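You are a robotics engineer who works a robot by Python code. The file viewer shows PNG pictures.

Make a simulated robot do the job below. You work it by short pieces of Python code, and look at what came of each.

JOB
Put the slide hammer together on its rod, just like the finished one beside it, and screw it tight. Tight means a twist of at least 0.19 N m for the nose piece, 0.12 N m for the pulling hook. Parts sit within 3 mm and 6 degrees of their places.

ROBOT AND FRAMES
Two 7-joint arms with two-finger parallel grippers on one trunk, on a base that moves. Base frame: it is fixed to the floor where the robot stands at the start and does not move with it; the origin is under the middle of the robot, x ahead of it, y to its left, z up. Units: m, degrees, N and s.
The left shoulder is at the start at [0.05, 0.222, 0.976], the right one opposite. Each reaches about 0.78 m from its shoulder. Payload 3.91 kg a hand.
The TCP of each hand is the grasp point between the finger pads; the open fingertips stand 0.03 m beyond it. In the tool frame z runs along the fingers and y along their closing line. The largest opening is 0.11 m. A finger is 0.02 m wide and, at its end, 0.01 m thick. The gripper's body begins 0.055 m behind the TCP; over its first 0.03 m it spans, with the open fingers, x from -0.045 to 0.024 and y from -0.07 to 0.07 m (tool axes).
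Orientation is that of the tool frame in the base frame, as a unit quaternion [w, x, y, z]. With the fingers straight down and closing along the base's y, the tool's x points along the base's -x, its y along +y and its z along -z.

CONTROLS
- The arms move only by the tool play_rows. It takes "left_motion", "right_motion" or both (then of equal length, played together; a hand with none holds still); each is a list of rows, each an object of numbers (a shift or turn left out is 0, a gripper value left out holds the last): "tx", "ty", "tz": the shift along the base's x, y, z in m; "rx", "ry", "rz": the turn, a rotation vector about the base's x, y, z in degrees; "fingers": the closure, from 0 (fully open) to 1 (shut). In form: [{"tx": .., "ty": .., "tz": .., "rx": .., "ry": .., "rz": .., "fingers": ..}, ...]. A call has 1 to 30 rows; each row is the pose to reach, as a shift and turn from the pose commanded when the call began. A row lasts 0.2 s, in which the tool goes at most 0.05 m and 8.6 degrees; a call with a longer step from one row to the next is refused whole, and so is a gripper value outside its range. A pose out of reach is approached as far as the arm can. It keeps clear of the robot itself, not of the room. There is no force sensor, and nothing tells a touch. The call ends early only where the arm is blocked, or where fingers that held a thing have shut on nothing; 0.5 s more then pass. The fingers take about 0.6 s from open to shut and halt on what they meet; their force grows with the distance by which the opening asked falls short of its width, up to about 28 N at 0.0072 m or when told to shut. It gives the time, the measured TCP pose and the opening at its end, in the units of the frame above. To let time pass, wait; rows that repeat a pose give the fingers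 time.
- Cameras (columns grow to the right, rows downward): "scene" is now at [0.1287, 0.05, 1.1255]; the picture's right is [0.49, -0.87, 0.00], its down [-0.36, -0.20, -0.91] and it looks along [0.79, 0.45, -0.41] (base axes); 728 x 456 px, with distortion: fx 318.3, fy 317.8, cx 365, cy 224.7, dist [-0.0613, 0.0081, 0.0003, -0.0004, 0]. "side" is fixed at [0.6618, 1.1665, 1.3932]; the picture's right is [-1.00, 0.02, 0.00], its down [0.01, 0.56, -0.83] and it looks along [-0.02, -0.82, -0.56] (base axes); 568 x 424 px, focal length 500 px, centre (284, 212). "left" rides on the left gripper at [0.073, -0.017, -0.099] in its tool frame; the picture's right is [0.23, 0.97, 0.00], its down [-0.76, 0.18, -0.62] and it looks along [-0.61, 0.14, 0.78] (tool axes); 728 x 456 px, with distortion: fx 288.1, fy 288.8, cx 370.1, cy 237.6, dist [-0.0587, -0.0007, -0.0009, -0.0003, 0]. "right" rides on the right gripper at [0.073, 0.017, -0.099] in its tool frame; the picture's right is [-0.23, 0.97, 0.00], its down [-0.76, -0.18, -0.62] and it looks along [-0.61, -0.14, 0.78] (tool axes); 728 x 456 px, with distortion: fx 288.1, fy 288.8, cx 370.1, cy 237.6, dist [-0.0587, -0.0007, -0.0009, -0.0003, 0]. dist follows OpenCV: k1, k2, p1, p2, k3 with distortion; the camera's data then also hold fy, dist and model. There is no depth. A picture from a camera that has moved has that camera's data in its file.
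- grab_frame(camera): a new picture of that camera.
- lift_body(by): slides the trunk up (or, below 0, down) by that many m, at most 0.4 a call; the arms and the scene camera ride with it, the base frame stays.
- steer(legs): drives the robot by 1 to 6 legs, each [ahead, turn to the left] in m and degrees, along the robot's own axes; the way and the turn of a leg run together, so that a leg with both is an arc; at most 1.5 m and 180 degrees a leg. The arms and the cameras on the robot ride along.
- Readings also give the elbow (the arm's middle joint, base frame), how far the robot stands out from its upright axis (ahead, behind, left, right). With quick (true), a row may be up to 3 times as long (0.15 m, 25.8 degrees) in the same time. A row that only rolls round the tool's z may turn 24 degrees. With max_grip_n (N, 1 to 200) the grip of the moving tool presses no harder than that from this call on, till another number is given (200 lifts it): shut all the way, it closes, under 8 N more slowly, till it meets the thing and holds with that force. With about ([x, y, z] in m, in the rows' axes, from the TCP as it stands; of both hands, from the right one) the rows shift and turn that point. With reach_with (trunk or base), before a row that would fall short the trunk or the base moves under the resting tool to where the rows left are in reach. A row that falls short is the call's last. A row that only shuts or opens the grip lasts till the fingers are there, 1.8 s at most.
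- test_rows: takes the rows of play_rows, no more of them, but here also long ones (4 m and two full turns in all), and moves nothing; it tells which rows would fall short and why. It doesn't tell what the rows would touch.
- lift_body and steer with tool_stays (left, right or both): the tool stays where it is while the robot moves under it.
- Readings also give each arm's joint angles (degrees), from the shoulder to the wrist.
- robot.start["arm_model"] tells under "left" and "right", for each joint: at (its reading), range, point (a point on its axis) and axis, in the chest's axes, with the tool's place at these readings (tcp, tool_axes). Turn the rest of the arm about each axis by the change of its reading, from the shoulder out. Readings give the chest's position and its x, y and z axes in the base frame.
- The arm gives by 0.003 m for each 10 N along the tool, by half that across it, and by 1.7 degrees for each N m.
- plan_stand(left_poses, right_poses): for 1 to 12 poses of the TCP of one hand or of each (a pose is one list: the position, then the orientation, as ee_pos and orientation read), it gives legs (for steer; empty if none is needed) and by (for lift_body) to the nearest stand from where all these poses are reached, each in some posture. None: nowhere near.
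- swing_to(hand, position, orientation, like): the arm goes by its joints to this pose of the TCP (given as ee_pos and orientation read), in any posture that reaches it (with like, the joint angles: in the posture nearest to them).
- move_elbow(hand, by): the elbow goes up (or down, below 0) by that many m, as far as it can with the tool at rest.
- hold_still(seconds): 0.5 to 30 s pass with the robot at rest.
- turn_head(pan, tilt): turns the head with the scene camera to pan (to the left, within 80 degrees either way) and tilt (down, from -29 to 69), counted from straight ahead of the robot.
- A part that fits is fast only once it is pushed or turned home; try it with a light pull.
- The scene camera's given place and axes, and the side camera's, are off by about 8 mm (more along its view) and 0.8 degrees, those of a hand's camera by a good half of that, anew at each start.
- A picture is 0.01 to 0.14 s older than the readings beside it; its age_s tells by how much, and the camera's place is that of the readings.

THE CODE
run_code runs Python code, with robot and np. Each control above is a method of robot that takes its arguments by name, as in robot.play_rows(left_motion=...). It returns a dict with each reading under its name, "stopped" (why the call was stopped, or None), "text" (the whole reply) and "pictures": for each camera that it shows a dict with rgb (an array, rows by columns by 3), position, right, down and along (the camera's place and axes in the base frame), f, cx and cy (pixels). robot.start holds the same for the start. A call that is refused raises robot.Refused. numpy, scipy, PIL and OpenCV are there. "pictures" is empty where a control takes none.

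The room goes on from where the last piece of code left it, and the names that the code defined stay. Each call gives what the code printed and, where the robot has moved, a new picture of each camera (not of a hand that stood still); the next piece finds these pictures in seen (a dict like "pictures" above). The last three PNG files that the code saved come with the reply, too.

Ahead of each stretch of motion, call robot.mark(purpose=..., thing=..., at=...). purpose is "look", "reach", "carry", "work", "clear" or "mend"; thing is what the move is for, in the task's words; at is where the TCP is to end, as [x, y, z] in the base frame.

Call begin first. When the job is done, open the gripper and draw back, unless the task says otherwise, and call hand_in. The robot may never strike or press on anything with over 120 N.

Request:
begin()

```text
The code runs in /workdir/runs/start0.
clock: 0.0
left_ee_pos: [0.3334, 0.4083, 1.0751]
left_orientation: [0.0, 0.001, 1.0, 0.0]
left_opening: 0.1096
left_joint angles: [0.2, 127.3, 22.4, 89.0, 129.3, -108.4, 13.2]
left_elbow: [0.0671, 0.4549, 1.1613]
right_ee_pos: [0.2781, 0.0374, 1.0778]
right_orientation: [0.0, 0.001, 1.0, -0.001]
right_opening: 0.11
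right_joint angles: [120.6, 2.8, -63.8, 87.4, -57.2, 115.2, -80.6]
right_elbow: [0.3026, -0.2208, 1.1361]
trunk travel left (down, up): [-0.218, 0.265]
robot x, y, heading: [0.0008, -0.0024, -0.0]
stands out: [0.379, 0.293, 0.522, 0.293]
chest position: [-0.0007, 0.0006, 0.9753]
chest axes: [[1.0, 0.0, 0.0], [0.0, 1.0, 0.0], [0.0, 0.0, 1.0]]
head pan, tilt: [29.4, 24.3]
at 0 s; pictures: scene, right, left, side
```

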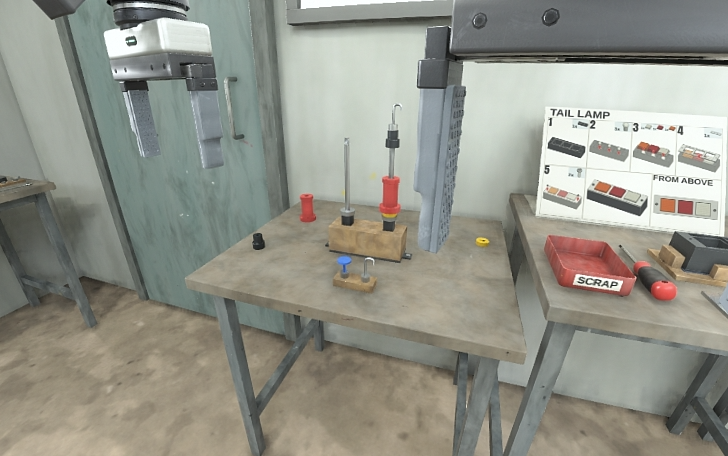

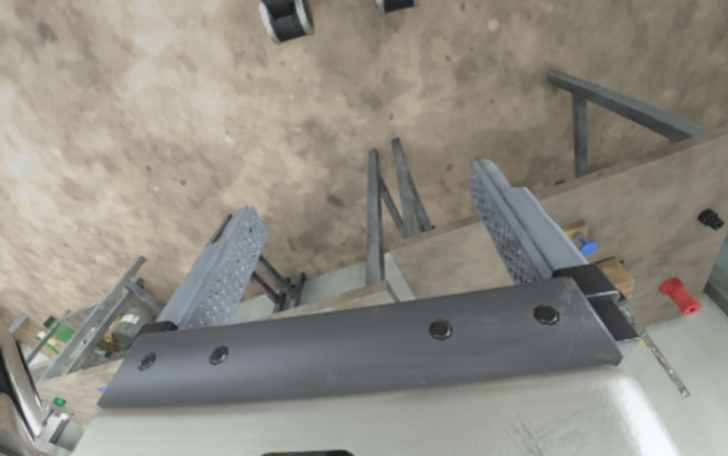

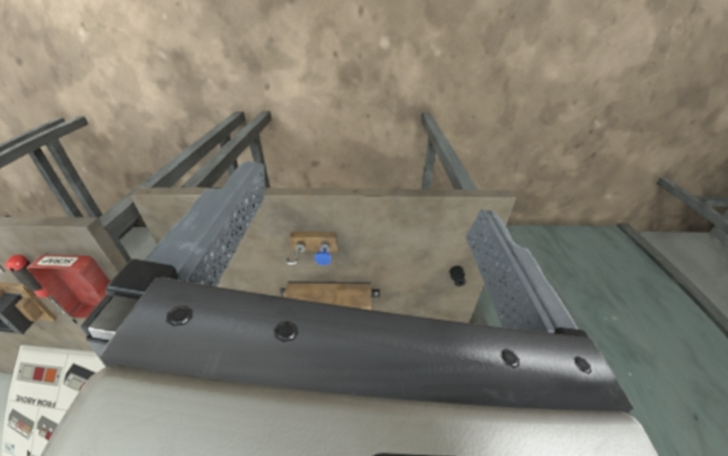

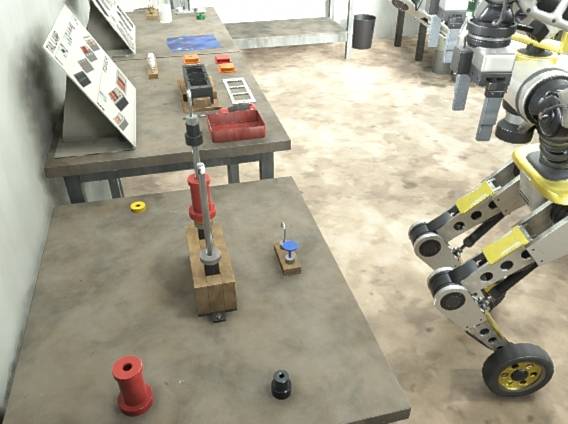

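```python
from PIL import Image
import cv2, json
S=robot.start
print(S.keys())
for k,v in S['pictures'].items():
    print(k,{a:(b if a!='rgb' else b.shape) for a,b in v.items()})
print(json.dumps(S['arm_model'],default=str))
def crop(p,box,sc,name):
    im=Image.fromarray(p['rgb']).crop(box); im=im.resize((im.width*sc,im.height*sc),Image.BICUBIC); im.save(name)
crop(S['pictures']['scene'],(230,80,510,310),4,'a.png')
crop(S['pictures']['side'],(90,100,330,424),4,'b.png')
```

```text
dict_keys(['stopped', 'text', 'clock', 'left_ee_pos', 'left_orientation', 'left_opening', 'left_joint angles', 'left_elbow', 'right_ee_pos', 'right_orientation', 'right_opening', 'right_joint angles', 'right_elbow', 'trunk travel left (down, up)', 'robot x, y, heading', 'stands out', 'chest position', 'chest axes', 'head pan, tilt', 'pictures', 'arm_model'])
scene {'position': array([0.1287, 0.05  , 1.1255]), 'right': array([ 0.4908, -0.8713,  0.    ]), 'down': array([-0.3585, -0.2019, -0.9114]), 'along': array([ 0.7941,  0.4473, -0.4114]), 'f': 318.3, 'cx': 365.0, 'cy': 224.7, 'fy': 317.8, 'dist': array([-0.0613,  0.0081,  0.0003, -0.0004,  0.    ]), 'model': 'radial', 'age_s': 0.124, 'rgb': (456, 728, 3)}
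right {'position': array([0.2047, 0.0536, 1.1761]), 'right': array([ 2.284e-01,  9.736e-01, -6.000e-04]), 'down': array([ 0.7624, -0.1785,  0.622 ]), 'along': array([ 0.6054, -0.1426, -0.7829]), 'f': 288.1, 'cx': 370.1, 'cy': 237.6, 'fy': 288.8, 'dist': array([-0.0587, -0.0007, -0.0009, -0.0003,  0.    ]), 'model': 'radial', 'age_s': 0.133, 'rgb': (456, 728, 3)}
left {'position': array([0.261 , 0.3904, 1.1746]), 'right': array([-2.264e-01,  9.740e-01, -6.000e-04]), 'down': array([0.7629, 0.1777, 0.6216]), 'along': array([ 0.6055,  0.1403, -0.7833]), 'f': 288.1, 'cx': 370.1, 'cy': 237.6, 'fy': 288.8, 'dist': array([-0.0587, -0.0007, -0.0009, -0.0003,  0.    ]), 'model': 'radial', 'age_s': 0.109, 'rgb': (456, 728, 3)}
side {'position': array([0.6618, 1.1665, 1.3932]), 'right': array([-0.9997,  0.0236,  0.    ]), 'down': array([ 0.0133,  0.5647, -0.8252]), 'along': array([-0.0194, -0.825 , -0.5648]), 'f': 499.8, 'cx': 284.0, 'cy': 212.0, 'age_s': 0.134, 'rgb': (424, 568, 3)}
{"left": {"at": [0.16, 127.28, 22.36, 88.97, 129.27, -108.44, 13.15], "range": [[-66.0, 170.0], [-23.0, 147.0], [-147.0, 147.0], [2.0, 144.0], [-164.0, 164.0], [-115.0, 115.0], [-172.0, 172.0]], "point": [[0.05, 0.1578, 0.0], [0.05, 0.2222, 0.0], [0.0499, 0.2933, 0.0541], [0.068, 0.4544, 0.1864], [0.1528, 0.4505, 0.2275], [0.3337, 0.4082, 0.2894], [0.3337, 0.4082, 0.2344]], "axis": [[0.0, -1.0, 0.0], [1.0, 0.0, 0.0027], [0.0017, -0.7957, -0.6057], [0.3824, 0.5602, -0.7348], [-0.9238, 0.216, -0.3161], [-0.2279, -0.9737, 0.0005], [0.0003, 0.0005, 1.0]], "slides": [false, false, false, false, false, false, false], "tcp": [0.3336, 0.4081, 0.0994], "tool_axes": [[-1.0, 0.0003, 0.0003], [0.0003, 1.0, -0.0005], [-0.0003, -0.0005, -1.0]]}, "right": {"at": [120.6, 2.83, -63.8, 87.41, -57.25, 115.16, -80.62], "range":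 [[-66.0, 170.0], [-23.0, 147.0], [-147.0, 147.0], [2.0, 144.0], [-164.0, 164.0], [-115.0, 115.0], [-172.0, 172.0]], "point": [[0.05, -0.1578, 0.0], [0.05, -0.2222, 0.0], [0.1268, -0.2266, 0.0454], [0.3021, -0.219, 0.1594], [0.3058, -0.1385, 0.2083], [0.2769, 0.0364, 0.2916], [0.2769, 0.0364, 0.2366]], "axis": [[0.0, -1.0, 0.0], [0.5091, 0.0, -0.8607], [0.8597, -0.0493, 0.5084], [-0.4755, -0.441, 0.7612], [-0.1476, 0.893, 0.4252], [-0.9866, -0.1631, 0.0], [0.0, 0.0, -1.0]], "slides": [false, false, false, false, false, false, false], "tcp": [0.2769, 0.0364, 0.1016], "tool_axes": [[-1.0, -0.0001, 0.0], [-0.0001, 1.0, 0.0], [0.0, 0.0, -1.0]]}}
at 0 s; pictures: a.png, b.png
```

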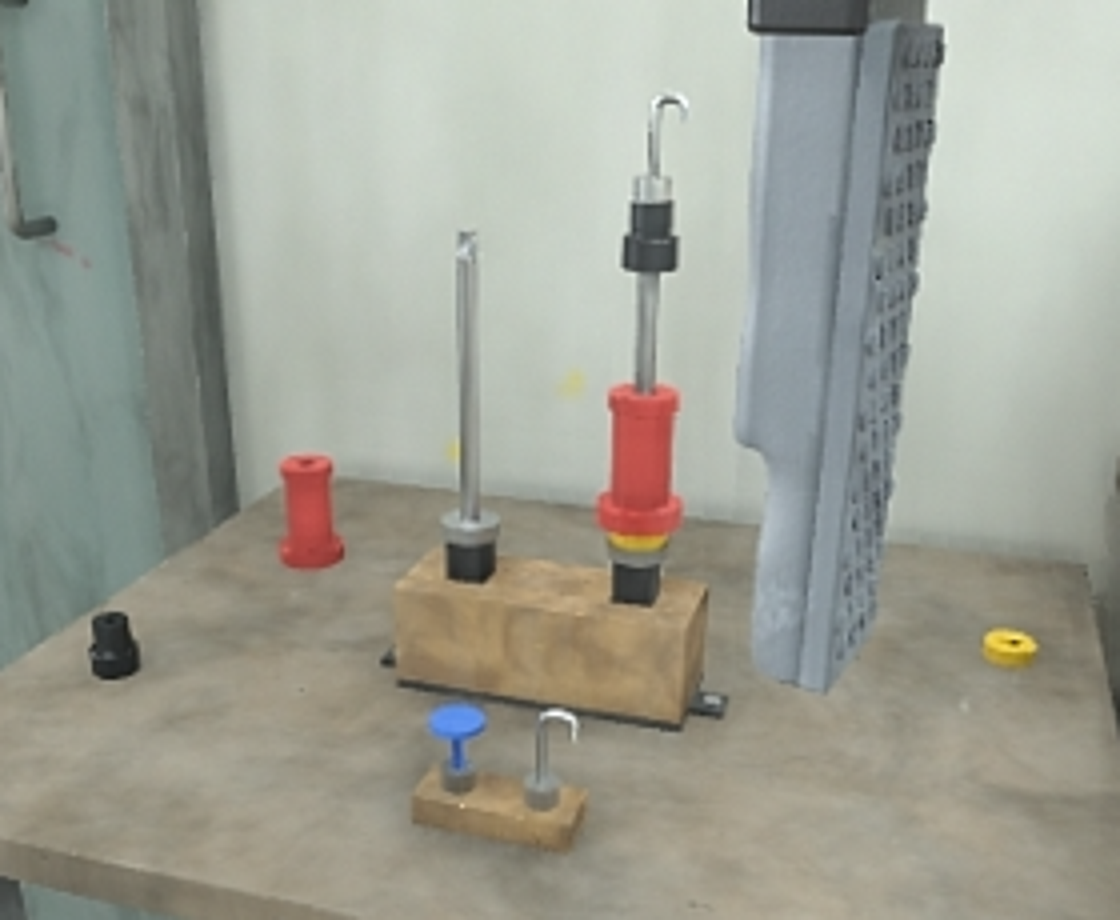

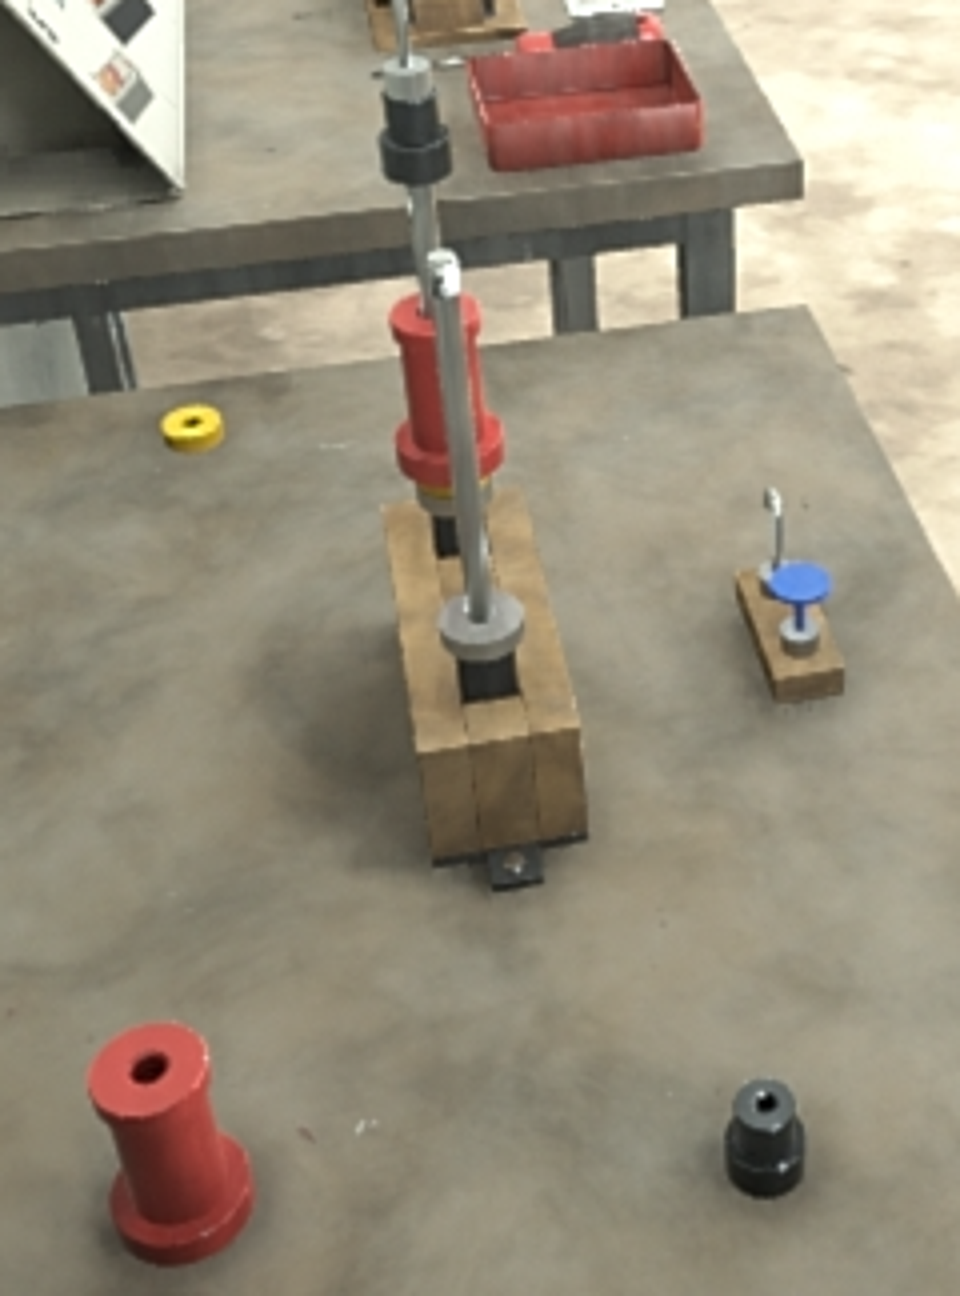

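```python
from scipy.spatial.transform import Rotation as Rot
from scipy.optimize import least_squares
np.set_printoptions(precision=4,suppress=True,linewidth=150)
def KD(p):
    K=np.array([[p['f'],0,p['cx']],[0,p.get('fy',p['f']),p['cy']],[0,0,1.]])
    return K,np.array(p.get('dist',np.zeros(5)),float)
def Rc(p):
    M=np.array([p['right'],p['down'],p['along']]).T
    u,s,vt=np.linalg.svd(M); return u@vt
def ray(p,uv):
    K,D=KD(p)
    n=cv2.undistortPointsIter(np.array([[uv]],float),K,D,None,None,(3,50,1e-9))[0,0]
    d=Rc(p)@np.array([n[0],n[1],1]); return np.array(p['position'],float),d/np.linalg.norm(d)
def proj(p,X):
    K,D=KD(p); X=np.atleast_2d(X)
    Y=(X-p['position'])@Rc(p)
    return cv2.projectPoints(Y.astype(float),np.zeros(3),np.zeros(3),K,D)[0][:,0]
def tri(*obs):
    A=np.zeros((3,3));b=np.zeros(3);rs=[ray(p,uv) for p,uv in obs]
    for o,d in rs:
        M=np.eye(3)-np.outer(d,d);A+=M;b+=M@o
    X=np.linalg.solve(A,b)
    return X,[round(float(np.linalg.norm(np.cross(X-o,d))),4) for o,d in rs]
def onz(p,uv,z):
    o,d=ray(p,uv); return o+d*(z-o[2])/d[2]
P=S['pictures'];sc=P['scene'];sd=P['side']
a=lambda x,y:(230+x/4,80+y/4)
b=lambda x,y:(90+x/4,100+y/4)
pts={'rodtop':(a(466,232),b(441,257)),'ring':(a(1010,641),b(192,421)),'weight':(a(306,462),b(149,1068)),'nose':(a(110,617),b(765,1102)),
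'blue':(a(458,719),b(800,582)),'collar':(a(470,520),b(481,618)),'mhookbase':(a(652,180),b(405,66)),'mweight':(a(645,392),b(435,316)),
'hookbase':(a(542,780),b(775,570)),'blk1':(a(395,587),b(581,727)),'blk2':(a(438,548),b(417,750)),'blk3':(a(690,622),b(522,492)),'blk4':(a(708,582),b(382,507)),
'tbl1':((186.5,280),(411,408)),'tbl2':((526,351),(291.5,177))}
for k,(u,v) in pts.items(): print(k,*tri((sc,u),(sd,v)))
crop(P['left'],(250,200,500,330),5,'a.png')
crop(P['right'],(540,180,728,410),5,'b.png')
```

```text
rodtop [0.7779 0.4651 1.0055] [0.0015, 0.0015]
ring [0.9907 0.1498 0.7189] [0.0035, 0.0035]
weight [0.879  0.6869 0.793 ] [0.0011, 0.0011]
nose [0.6535 0.6761 0.7529] [0.0012, 0.0012]
blue [0.6298 0.3816 0.7727] [0.0021, 0.0021]
collar [0.7769 0.466  0.8216] [0.0016, 0.0016]
mhookbase [0.8027 0.3567 1.0396] [0.0018, 0.0018]
mweight [0.802  0.357  0.9157] [0.0006, 0.0006]
hookbase [0.6407 0.3346 0.7431] [0.003, 0.003]
blk1 [0.7328 0.4968 0.7838] [0.0009, 0.0009]
blk2 [0.8039 0.5101 0.7829] [0.0018, 0.0018]
blk3 [0.7757 0.3111 0.7832] [0.0014, 0.0014]
blk4 [0.8451 0.3258 0.7819] [0.0019, 0.0019]
tbl1 [0.4549 0.708  0.7108] [0.001, 0.001]
tbl2 [0.6129 0.0024 0.7081] [0.0021, 0.0021]
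at 0 s; pictures: a.png, b.png
```

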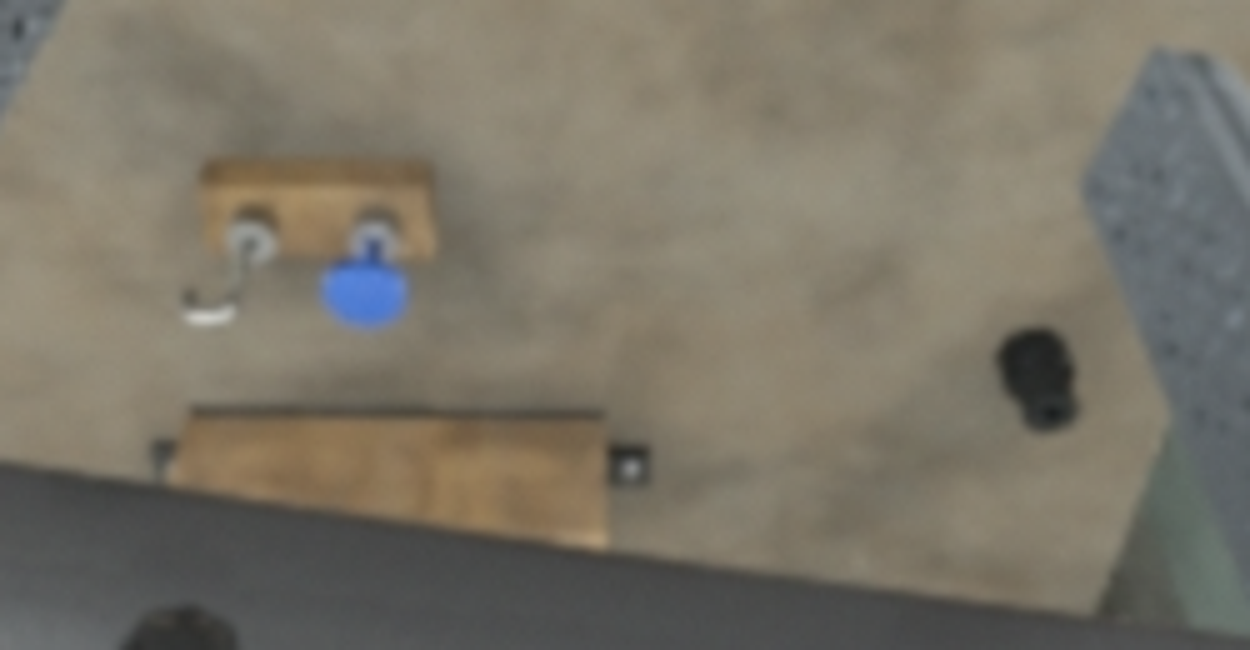

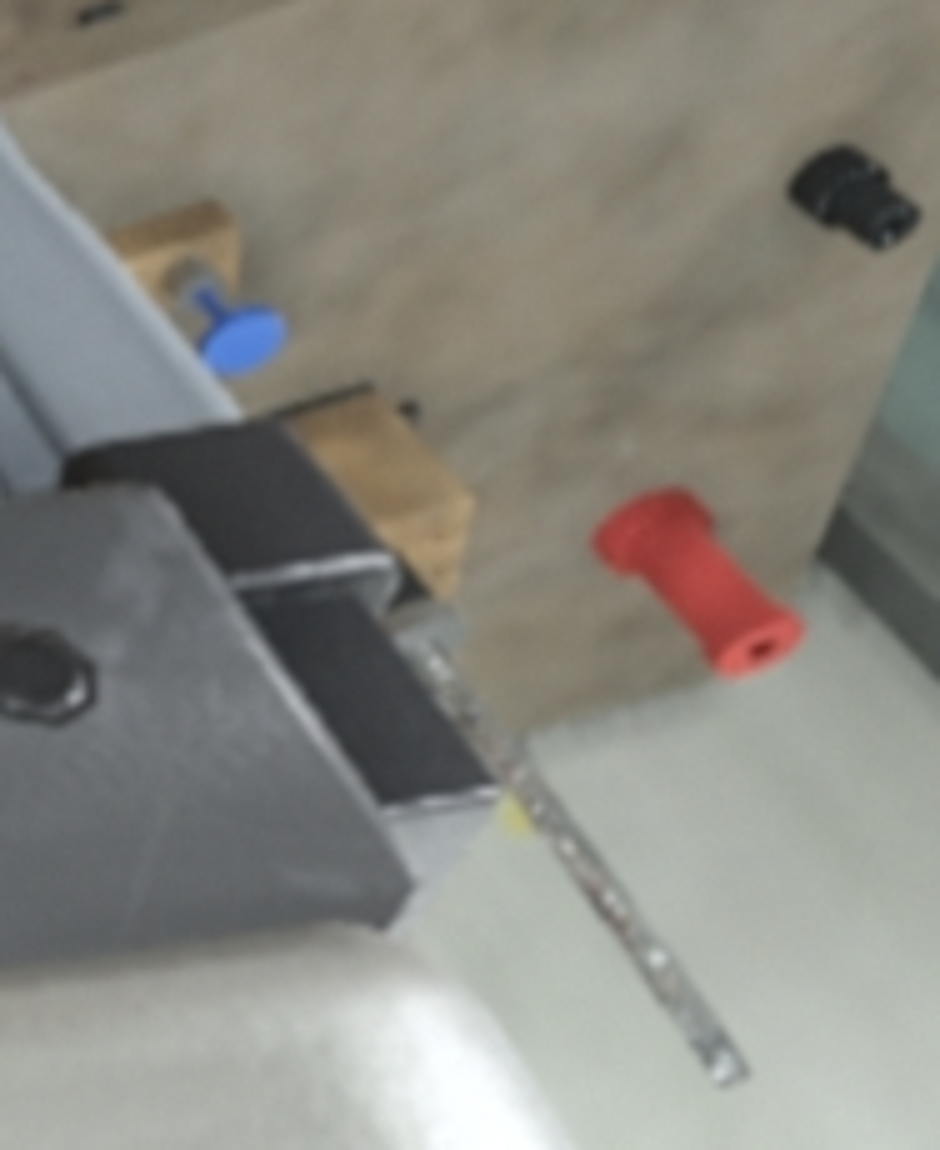

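```python
AM=S['arm_model']
def fk(side,q,allp=False):
    m=AM[side];R=np.eye(3);t=np.zeros(3);ps=[];ax=[]
    for i in range(7):
        a_=np.array(m['axis'][i]);a_/=np.linalg.norm(a_);p=np.array(m['point'][i])
        ps.append(R@p+t);ax.append(R@a_)
        Ri=Rot.from_rotvec(a_*np.radians(q[i]-m['at'][i])).as_matrix()
        t=R@(p-Ri@p)+t;R=R@Ri
    X=R@np.array(m['tcp'])+t;Rt=R@np.array(m['tool_axes']).T
    return (X,Rt,np.array(ps),np.array(ax)) if allp else (X,Rt)
def ik(side,X,R,q0,it=150):
    rg=np.array(AM[side]['range']);q=np.array(q0,float)
    for _ in range(it):
        x,r,ps,ax=fk(side,q,True)
        e=np.r_[X-x,0.3*Rot.from_matrix(R@r.T).as_rotvec()]
        if np.linalg.norm(e)<2e-4:break
        J=np.vstack([np.cross(ax,x-ps).T,0.3*ax.T])
        dq=J.T@np.linalg.solve(J@J.T+1e-4*np.eye(6),e)
        lim=((q<=rg[:,0]+1e-6)&(dq<0))|((q>=rg[:,1]-1e-6)&(dq>0))
        if lim.any():
            J[:,lim]=0;dq=J.T@np.linalg.solve(J@J.T+1e-4*np.eye(6),e)
        dq=np.degrees(dq);dq*=min(1,10/(np.abs(dq).max()+1e-9))
        q=np.clip(q+dq,rg[:,0],rg[:,1])
    return q,float(np.linalg.norm(e))
def Rz(d):return Rot.from_euler('z',d,degrees=True).as_matrix()
def Ry(d):return Rot.from_euler('y',d,degrees=True).as_matrix()
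DOWN=np.diag([-1.,1,-1])
def ori(yaw,tilt,roll=0): return Rz(yaw)@Ry(-tilt)@DOWN@Rz(roll)
def quat(R):
    q=Rot.from_matrix(R).as_quat();return [float(q[3]),float(q[0]),float(q[1]),float(q[2])]
def mat(q):return Rot.from_quat([q[1],q[2],q[3],q[0]]).as_matrix()
for uv,y in (((428,243),-0.12),((455,293),0.17),((520,375),0.27),((520,160),0.0)):
    o,d=ray(sd,uv);print(o+d*(y-o[1])/d[1])
print('back corners',onz(sc,(303,199),.71),onz(sc,(502,221),.71))
def tochest(st,X,R):
    Rb=Rz(st[2]);return Rb.T@(np.array(X)-np.array([st[0],st[1],0.9753+st[3]])),Rb.T@R
def trace(side,st,poses,q0):
    q=np.array(q0,float)
    for nm,X,R in poses:
        X,R=tochest(st,X,R);x0,r0=fk(side,q);rv=Rot.from_matrix(R@r0.T).as_rotvec();em=0
        for s in np.linspace(0,1,16)[1:]:
            q,e=ik(side,x0+s*(X-x0),Rot.from_rotvec(s*rv).as_matrix()@r0,q,40);em=max(em,e)
        print(side,nm,q.round(0),round(e,4),round(em,4),'elbow',fk(side,q,True)[2][3].round(2))
for st in ([0.26,0.28,12.6,0.0],[0.27,0.25,18,0.05]):
    print(st)
    trace('right',st,[('mid',[0.7,0.2,1.0],ori(0,30,90)),('ring',[0.975,0.15,0.735],ori(5,60,180)),('top',[0.76,0.46,1.04],ori(25,60,180)),('low',[0.76,0.46,0.84],ori(25,60,180))],S['right_joint angles'])
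    trace('right',st,[('mid',[0.7,0.2,1.0],ori(0,30,-90)),('ring',[0.975,0.15,0.735],ori(5,60,180)),('top',[0.76,0.46,1.04],ori(25,60,180)),('low',[0.76,0.46,0.84],ori(25,60,180))],S['right_joint angles'])
    trace('left',st,[('w',[0.879,0.687,0.76],ori(12,60,0)),('top',[0.778,0.465,1.07],ori(-5,60,0)),('low',[0.778,0.465,0.88],ori(-5,60,0)),('nose',[0.6535,0.676,0.76],ori(0,0,0)),('scr',[0.778,0.465,1.06],ori(0,0,0))],S['left_joint angles'])
```

```text
[ 0.1581 -0.12    0.3813]
[0.1682 0.17   0.4336]
[-0.0318  0.27    0.2059]
[0.0029 0.     0.7529]
back corners [1.0241 0.8303 0.71  ] [1.1783 0.1228 0.71  ]
[0.26, 0.28, 12.6, 0.0]
right mid [118.  45. -82. 118. -89. 103.  -7.] 0.0 0.0 elbow [ 0.24 -0.42  0.11]
right ring [  69.   43.  -85.   78. -162.   44.   76.] 0.0 0.0 elbow [ 0.27 -0.41 -0.08]
right top [ 102.    7.  -73.   92. -134.   88.   68.] 0.0 0.0 elbow [ 0.34 -0.24  0.07]
right low [  82.   10.  -90.  100. -157.   79.   83.] 0.0 0.0 elbow [ 0.34 -0.26 -0.04]
right mid [ 112.   43.  -75.  123.  -92.  109. -172.] 0.0519 0.0519 elbow [ 0.26 -0.41  0.09]
right ring [  95.   11. -147.   78. -164.   60. -172.] 0.2907 0.2907 elbow [ 0.34 -0.27  0.01]
right top [ 170.  -23. -147.  107. -160.   13. -172.] 0.1021 0.1023 elbow [ 0.11 -0.1   0.26]
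right low [ 154.  -23. -147.  118. -160.   34. -172.] 0.1054 0.1054 elbow [ 0.19 -0.1   0.23]
left w [-66. 147.  30.  84.  16. -23. 122.] 0.0458 0.0458 elbow [0.29 0.38 0.09]
left top [-48. 147.  74. 101.  75. -54.  63.] 0.0 0.0001 elbow [0.25 0.37 0.17]
left low [-66. 147.  62. 113.  36. -50.  93.] 0.0 0.0001 elbow [0.29 0.37 0.1 ]
left nose [-62. 132.  45.  94. 108. -66.  22.] 0.0 0.0 elbow [0.24 0.44 0.08]
left scr [-56. 147.  82.  74. 117. -96.  42.] 0.1397 0.1397 elbow [0.27 0.37 0.14]
[0.27, 0.25, 18, 0.05]
right mid [115.  48. -86. 127. -93. 101.   4.] 0.0 0.0 elbow [ 0.24 -0.43  0.09]
right ring [ 100.   29. -147.   79. -164.   39.  134.] 0.0089 0.0089 elbow [ 0.32 -0.36  0.03]
right top [ 140.    1. -124.   97. -108.   52.  101.] 0.0 0.0 elbow [ 0.25 -0.21  0.22]
right low [ 117.   -8. -137.   98. -139.   57.  131.] 0.0 0.0 elbow [ 0.32 -0.16  0.12]
right mid [ 125.   47.  -97.  128.  -90.   94. -172.] 0.0105 0.0105 elbow [ 0.23 -0.42  0.12]
right ring [  93.   21. -147.   86. -164.   64. -172.] 0.2765 0.2765 elbow [ 0.33 -0.32 -0.  ]
right top [ 170.  -23. -147.  116. -155.   21. -172.] 0.1039 0.1039 elbow [ 0.11 -0.1   0.26]
right low [ 148.  -23. -147.  119. -152.   39. -172.] 0.1288 0.1288 elbow [ 0.21 -0.1   0.22]
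left w [-66. 147.  28.  87.   5. -20. 131.] 0.099 0.099 elbow [0.29 0.38 0.09]
left top [-55. 147.  73. 104.  67. -49.  65.] 0.0 0.0001 elbow [0.27 0.37 0.15]
left low [-66. 147.  53. 113.  25. -40. 100.] 0.0249 0.0249 elbow [0.29 0.37 0.09]
left nose [-66. 143.  35.  85. 117. -54.  12.] 0.0 0.0002 elbow [0.28 0.39 0.09]
left scr [-60. 147.  89.  84. 109. -92.  37.] 0.1339 0.1339 elbow [0.27 0.37 0.13]
at 0 s; pictures: none, as the robot has not moved
```

```python
rng=np.random.default_rng(0)
def margin(side,q):
    rg=np.array(AM[side]['range']);return np.minimum(q-rg[:,0],rg[:,1]-q)
def ikpref(side,X,R,q0,qp,n=12):
    q=np.array(q0,float)
    for _ in range(n):
        q,e=ik(side,X,R,q+0.25*(np.array(qp)-q),25)
    return q,e
for st in ([0.275,0.287,12.6,0.14],):
    print(st)
    for nm,X,R in [('ring',[0.975,0.15,0.735],ori(8,55,180)),('top',[0.76,0.46,1.04],ori(25,55,180)),('low',[0.76,0.46,0.84],ori(25,55,180)),('hook',[0.641,0.335,0.765],ori(12.6,0,90)),('scr',[0.778,0.465,1.08],ori(12.6,0,90))]:
        for q0 in ([70,30,-60,80,-130,60,50],[70,30,-60,80,50,-60,-130]):
            q,e=ikpref('right',*tochest(st,X,R),q0,q0,6);print('R',nm,q.round(0),round(e,4),fk('right',q,True)[2][3].round(2))
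    for nm,X,R in [('w',[0.879,0.687,0.76],ori(15,60,180)),('top',[0.778,0.465,1.08],ori(0,60,180)),('low',[0.778,0.465,0.88],ori(0,60,180)),('nose',[0.6535,0.676,0.76],ori(0,0,-90)),('scr',[0.778,0.465,1.08],ori(0,0,-90))]:
        for q0 in ([70,30,-60,80,-130,60,50],[70,30,-60,80,50,-60,-130],[70,30,-60,80,50,-60,130]):
            q,e=ikpref('left',*tochest(st,X,R),q0,q0,6);print('L',nm,q.round(0),round(e,4),fk('left',q,True)[2][3].round(2))
crop(sc,(0,0,260,190),4,'a.png')
crop(sd,(420,0,568,160),6,'b.png')
print(proj(sc,P['left']['position']),proj(sd,P['left']['position']))
```

```text
[0.275, 0.287, 12.6, 0.14]
R ring [  53.   34.  -76.   59. -164.   29.   67.] 0.0131 [ 0.26 -0.37 -0.15]
R ring [  46.   33.  -63.   60.    8.  -31. -118.] 0.0 [ 0.24 -0.37 -0.17]
R top [  80.    8.  -73.  102. -151.   91.   70.] 0.0001 [ 0.34 -0.25 -0.05]
R top [  80.    8.  -73.  102.   29.  -91. -110.] 0.0001 [ 0.34 -0.25 -0.05]
R low [  76.    8. -106.   93. -164.   70.   97.] 0.0 [ 0.34 -0.24 -0.08]
R low [  55.    9.  -82.   93.    3.  -74. -106.] 0.0 [ 0.29 -0.25 -0.17]
R hook [  65.   21.  -92.  101. -115.   84.   -9.] 0.0 [ 0.31 -0.31 -0.12]
R hook [ 108.    0. -144.  104.   94.  -36. -172.] 0.0338 [ 0.34 -0.21  0.08]
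R scr [ 102.  -18.  -64.   26. -105.  109.  -46.] 0.0001 [ 0.32 -0.11  0.06]
R scr [ 100.   10.  -77.   74.   94.  -99. -172.] 0.1844 [ 0.34 -0.25  0.05]
L w [  40.   24.  -38.   56. -164.   28.   31.] 0.0235 [ 0.24  0.33 -0.2 ]
L w [  47.   29.  -61.   58.    2.  -29. -116.] 0.0 [ 0.25  0.35 -0.18]
L w [ 32.  -1.   8.  58.   2. -30. 172.] 0.0 [ 0.23  0.22 -0.24]
L top [  78.   31.  -65.  115. -146.   84.   61.] 0.0 [ 0.31  0.36 -0.05]
L top [  78.   31.  -65.  115.   34.  -84. -119.] 0.0 [ 0.31  0.36 -0.05]
L top [ 39. -23.  -9. 116. -13. -97. 172.] 0.0068 [ 0.24  0.1  -0.2 ]
L low [ 112.   10. -145.  109. -164.   55.  136.] 0.0076 [0.33 0.26 0.1 ]
L low [  51.   32.  -73.  110.    5.  -66. -112.] 0.0001 [ 0.26  0.37 -0.16]
L low [  9. -18. -11. 110. -11. -62. 172.] 0.0 [ 0.11  0.13 -0.27]
L nose [  61.   53.  -80.   90. -107.   76.  -66.] 0.0 [ 0.22  0.45 -0.09]
L nose [  98.   38. -147.  111.   44.  -43. -172.] 0.1413 [0.29 0.4  0.02]
L nose [ 54.  52. -71.  90.  69. -80. 113.] 0.0001 [ 0.21  0.45 -0.11]
L scr [ 96.   9. -67.  60. -97. 114. -53.] 0.0 [0.34 0.25 0.04]
L scr [  88.   21.  -61.   98.   88. -113. -172.] 0.2141 [ 0.33  0.31 -0.  ]
L scr [  95.    9.  -65.   60.   81. -115.  127.] 0.0001 [0.34 0.25 0.04]
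[[75.6749 24.3083]] [[531.7238  41.5077]]
at 0 s; pictures: a.png, b.png
```

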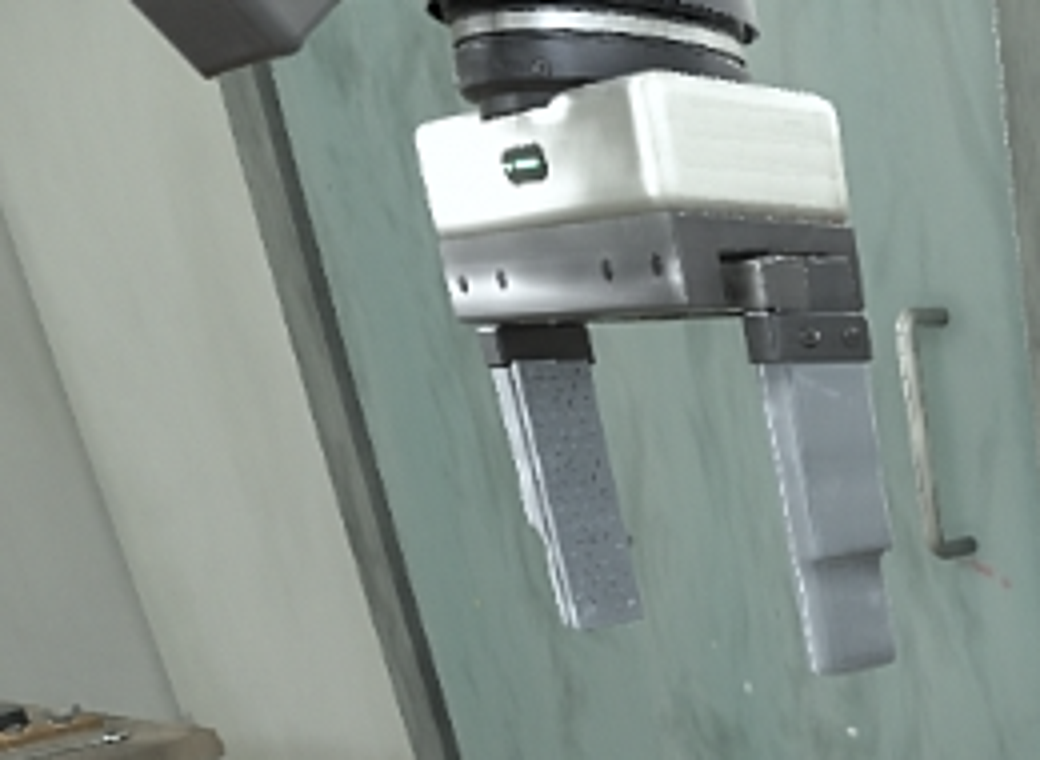

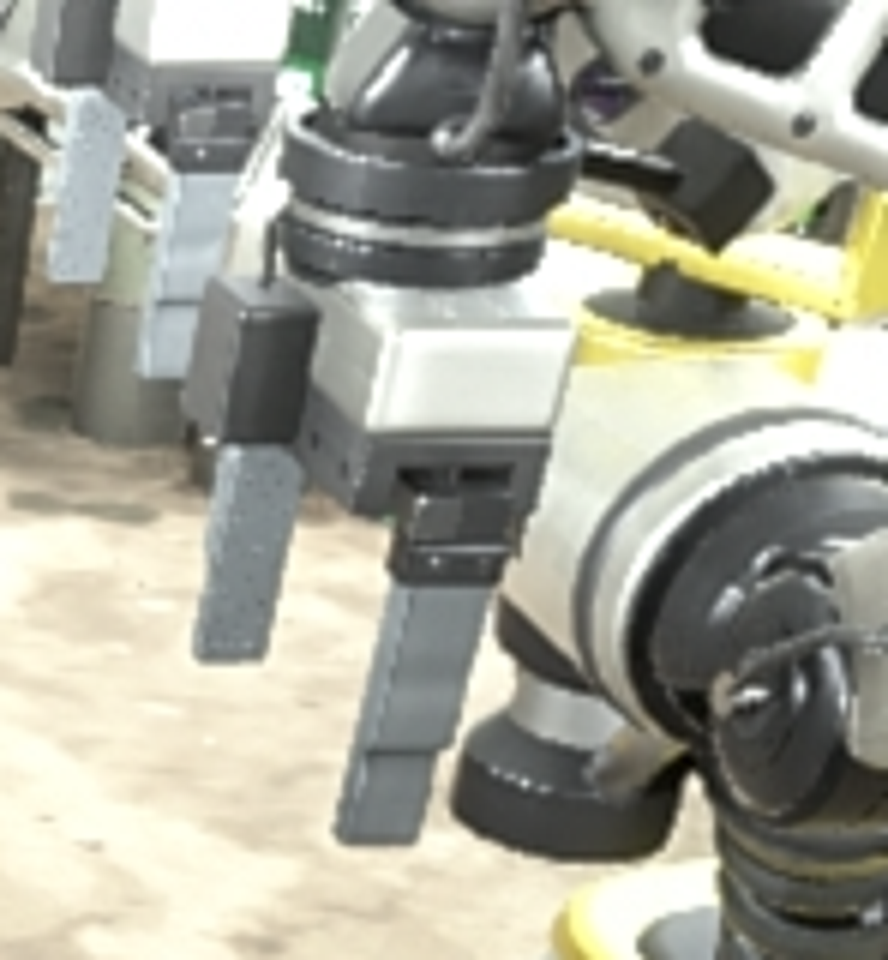

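```python
def drive(legs,p=(0,0,0)):
    x,y,h=p
    for d,t in legs:
        for _ in range(100):
            h+=t/200;x+=d/100*np.cos(np.radians(h));y+=d/100*np.sin(np.radians(h));h+=t/200
    return np.array([x,y,h])
mk=lambda v:[[0.07,v[0]],[v[1],0],[0.07,12.6-v[0]]]
s=least_squares(lambda v:(drive(mk(v))-[0.28,0.283,12.6])[:2],[50,.25]);legs=[[float(round(a_,3)),float(round(b_,1))] for a_,b_ in mk(s.x)];print(legs)
LOG={'start':(S,P)}
robot.mark(purpose="reach",thing="slide hammer parts on the bench",at=[0.543,0.380,1.258])
r=robot.lift_body(by=0.18);print(r['stopped'])
r=robot.steer(legs=legs);print(r['stopped'])
robot.mark(purpose="look",thing="rod and slide hammer parts",at=[0.543,0.380,1.258])
r=robot.turn_head(pan=3,tilt=40);print(r['text'])
```

```text
[[0.07, 53.1], [0.27, 0.0], [0.07, -40.5]]
None
None
clock: 10.2
left_ee_pos: [0.5261, 0.7433, 1.2552]
left_orientation: [0.0, -0.102, 0.995, 0.0]
left_opening: 0.1096
left_joint angles: [0.2, 127.5, 22.2, 88.8, 129.4, -108.4, 13.0]
left_elbow: [0.2569, 0.7362, 1.3428]
right_ee_pos: [0.5447, 0.3704, 1.2582]
right_orientation: [0.0, -0.101, 0.995, 0.001]
right_opening: 0.11
right_joint angles: [120.6, 2.7, -63.7, 87.3, -57.3, 115.3, -80.6]
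right_elbow: [0.6211, 0.1246, 1.3151]
trunk travel left (down, up): [-0.397, 0.086]
robot x, y, heading: [0.2812, 0.28, 11.6]
stands out: [0.379, 0.293, 0.522, 0.293]
chest position: [0.2809, 0.2773, 1.1555]
chest axes: [[0.9793, 0.2023, 0.0], [-0.2023, 0.9793, 0.0], [0.0, 0.0, 1.0]]
head pan, tilt: [11.3, 35.1]
cut short: leg 1
at 10 s; pictures: scene, right, left, side
```

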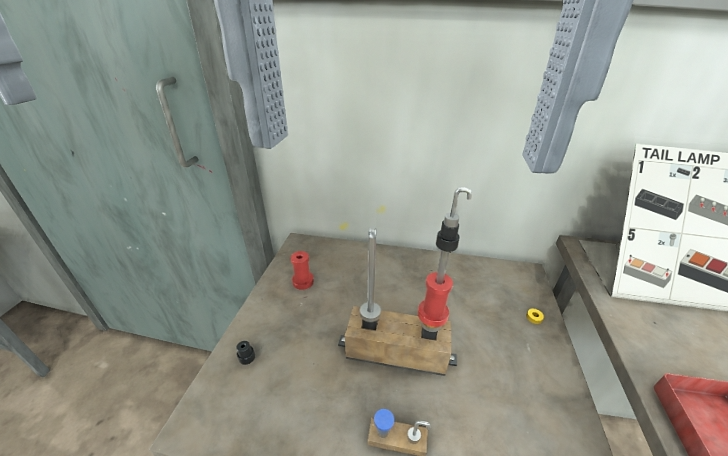

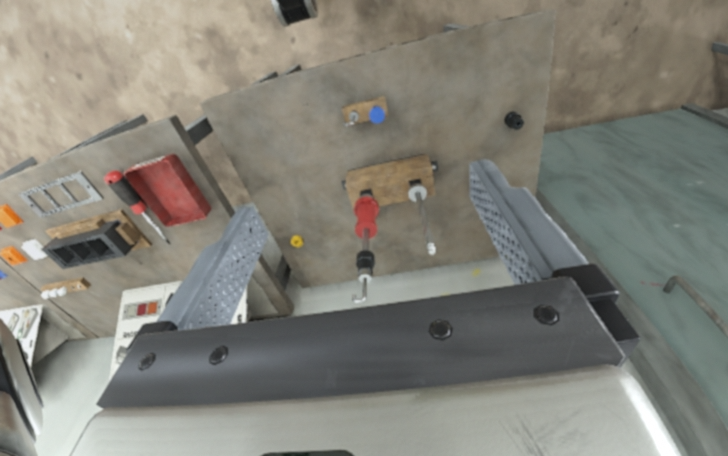

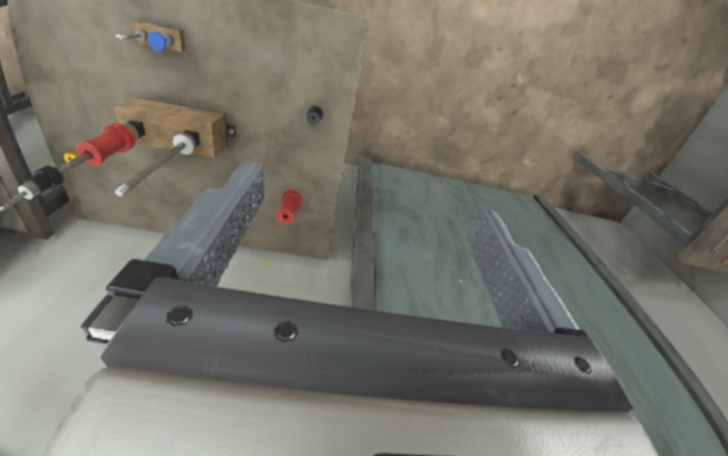

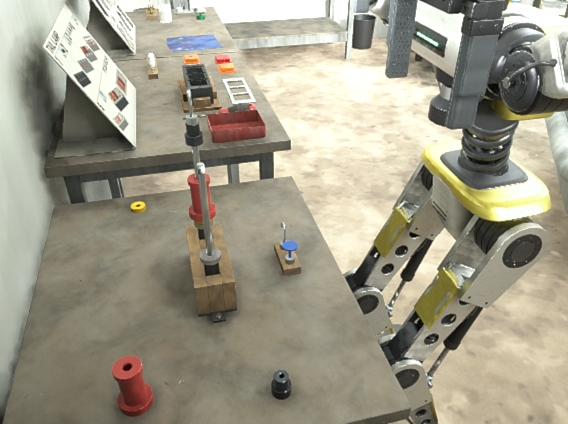

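```python
LOG['s1']=(r,dict(seen));P1=dict(seen)
from PIL import ImageDraw
def tiles(items,name,half=20,scl=8,cols=4,marks=None):
    W=2*half*scl;rows=(len(items)+cols-1)//cols
    out=Image.new('RGB',(W*min(cols,len(items)),W*rows))
    offs=[]
    for i,(p,uv,lab) in enumerate(items):
        x0=int(round(uv[0]))-half;y0=int(round(uv[1]))-half
        im=Image.fromarray(p['rgb']).crop((x0,y0,x0+2*half,y0+2*half)).resize((W,W),Image.BICUBIC)
        d=ImageDraw.Draw(im);d.text((3,3),f'{lab} {x0},{y0}',fill=(0,255,255))
        out.paste(im,((i%cols)*W,(i//cols)*W));offs.append((x0,y0))
    out.save(name);return offs
crop(P1['scene'],(330,175,490,385),6,'a.png')
crop(P1['scene'],(355,395,445,456),10,'b.png')
tiles([(P1['scene'],(245,352),'nose'),(P1['scene'],(535,316),'ring'),(P1['scene'],(301,270),'w'),(P1['side'],(281,384),'nose'),(P1['side'],(138,207),'ring'),(P1['side'],(193,128),'mnose')],'c.png',half=22,scl=10,cols=3)
for k in P1: print(k,P1[k]['position'])
```

```text
scene [0.4095 0.3234 1.2861]
right [0.471  0.3709 1.3564]
left [0.4579 0.7123 1.3547]
side [0.6618 1.1665 1.3932]
at 10 s; pictures: a.png, b.png, c.png
```

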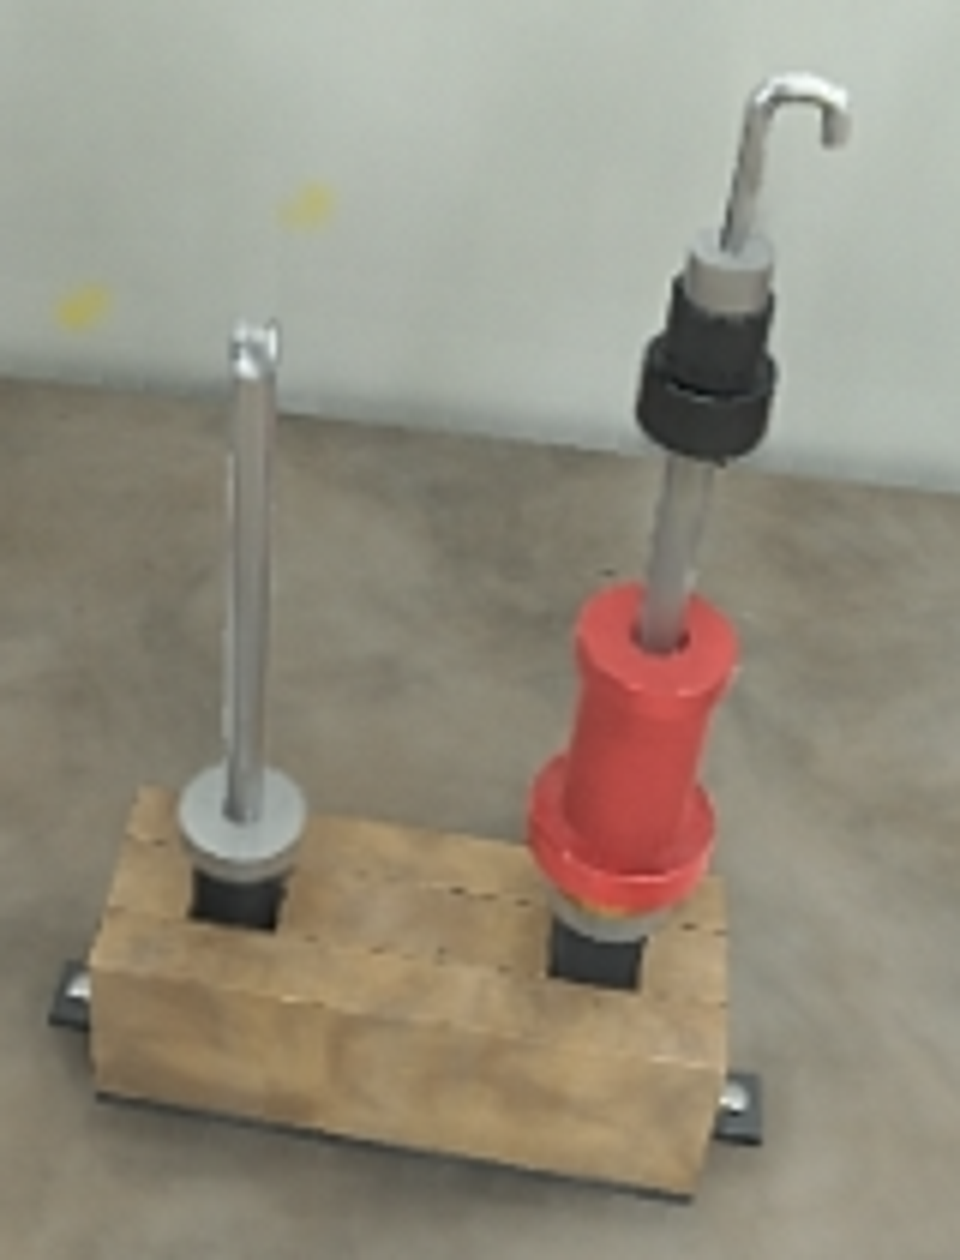

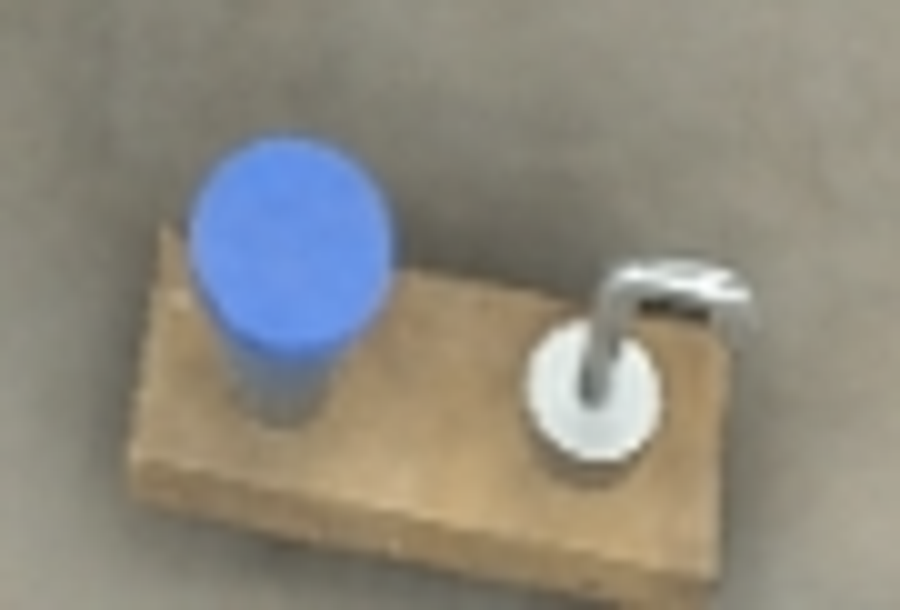

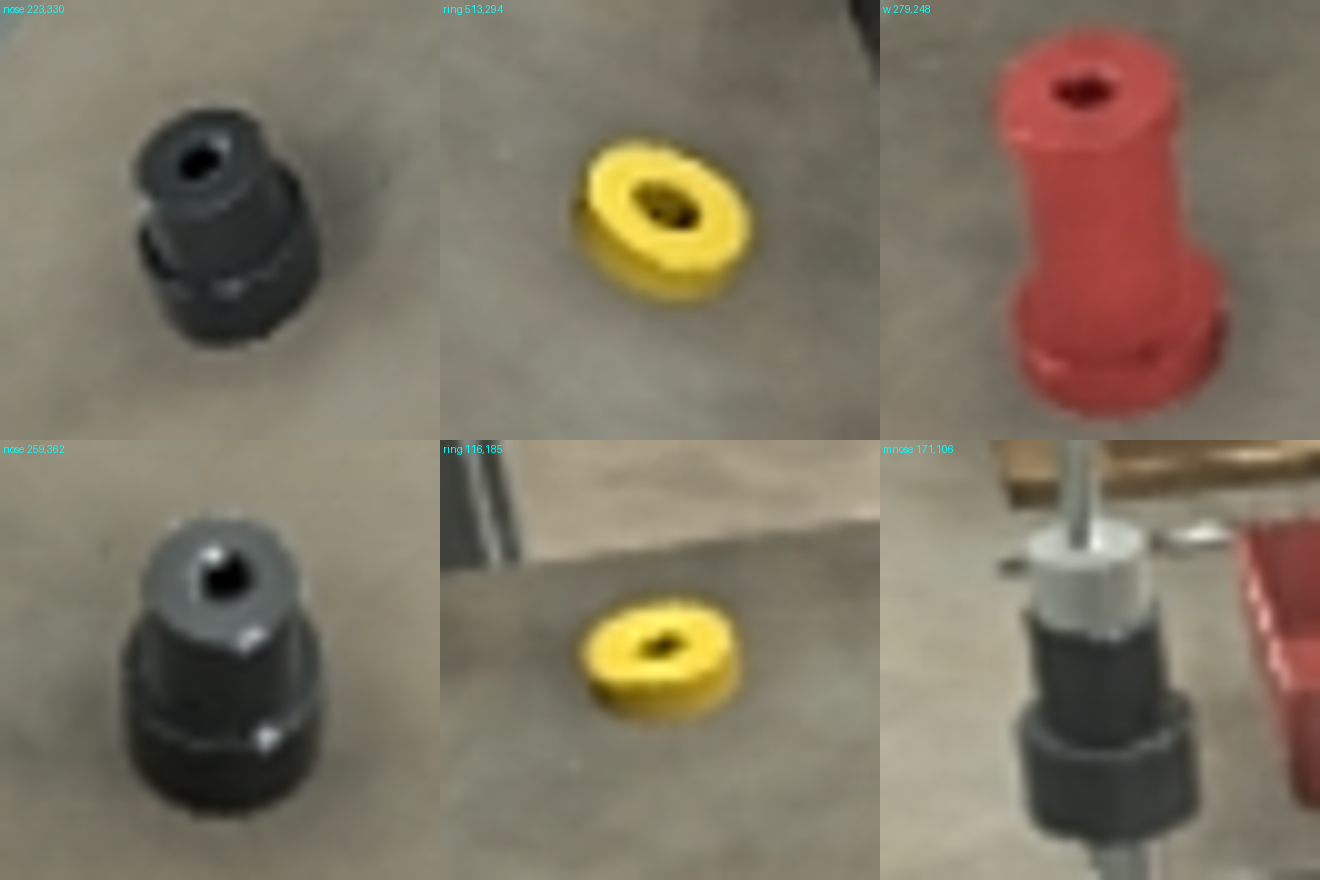

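```python
X0={k:tri((sc,u),(sd,v))[0] for k,(u,v) in pts.items()}
names=['rodtop','ring','nose','blue','collar','hookbase','mweight','weight']
print(tiles([(P1['right'],proj(P1['right'],X0[k])[0],k) for k in names],'a.png',half=16,scl=10))
print(tiles([(P1['left'],proj(P1['left'],X0[k])[0],k) for k in names],'b.png',half=16,scl=10))
```

```text
[(417, 234), (282, 226), (504, 106), (362, 98), (403, 176), (339, 100), (351, 214), (488, 206)]
[(103, 171), (56, 139), (297, 98), (140, 20), (167, 123), (124, 14), (73, 133), (269, 196)]
at 10 s; pictures: a.png, b.png
```

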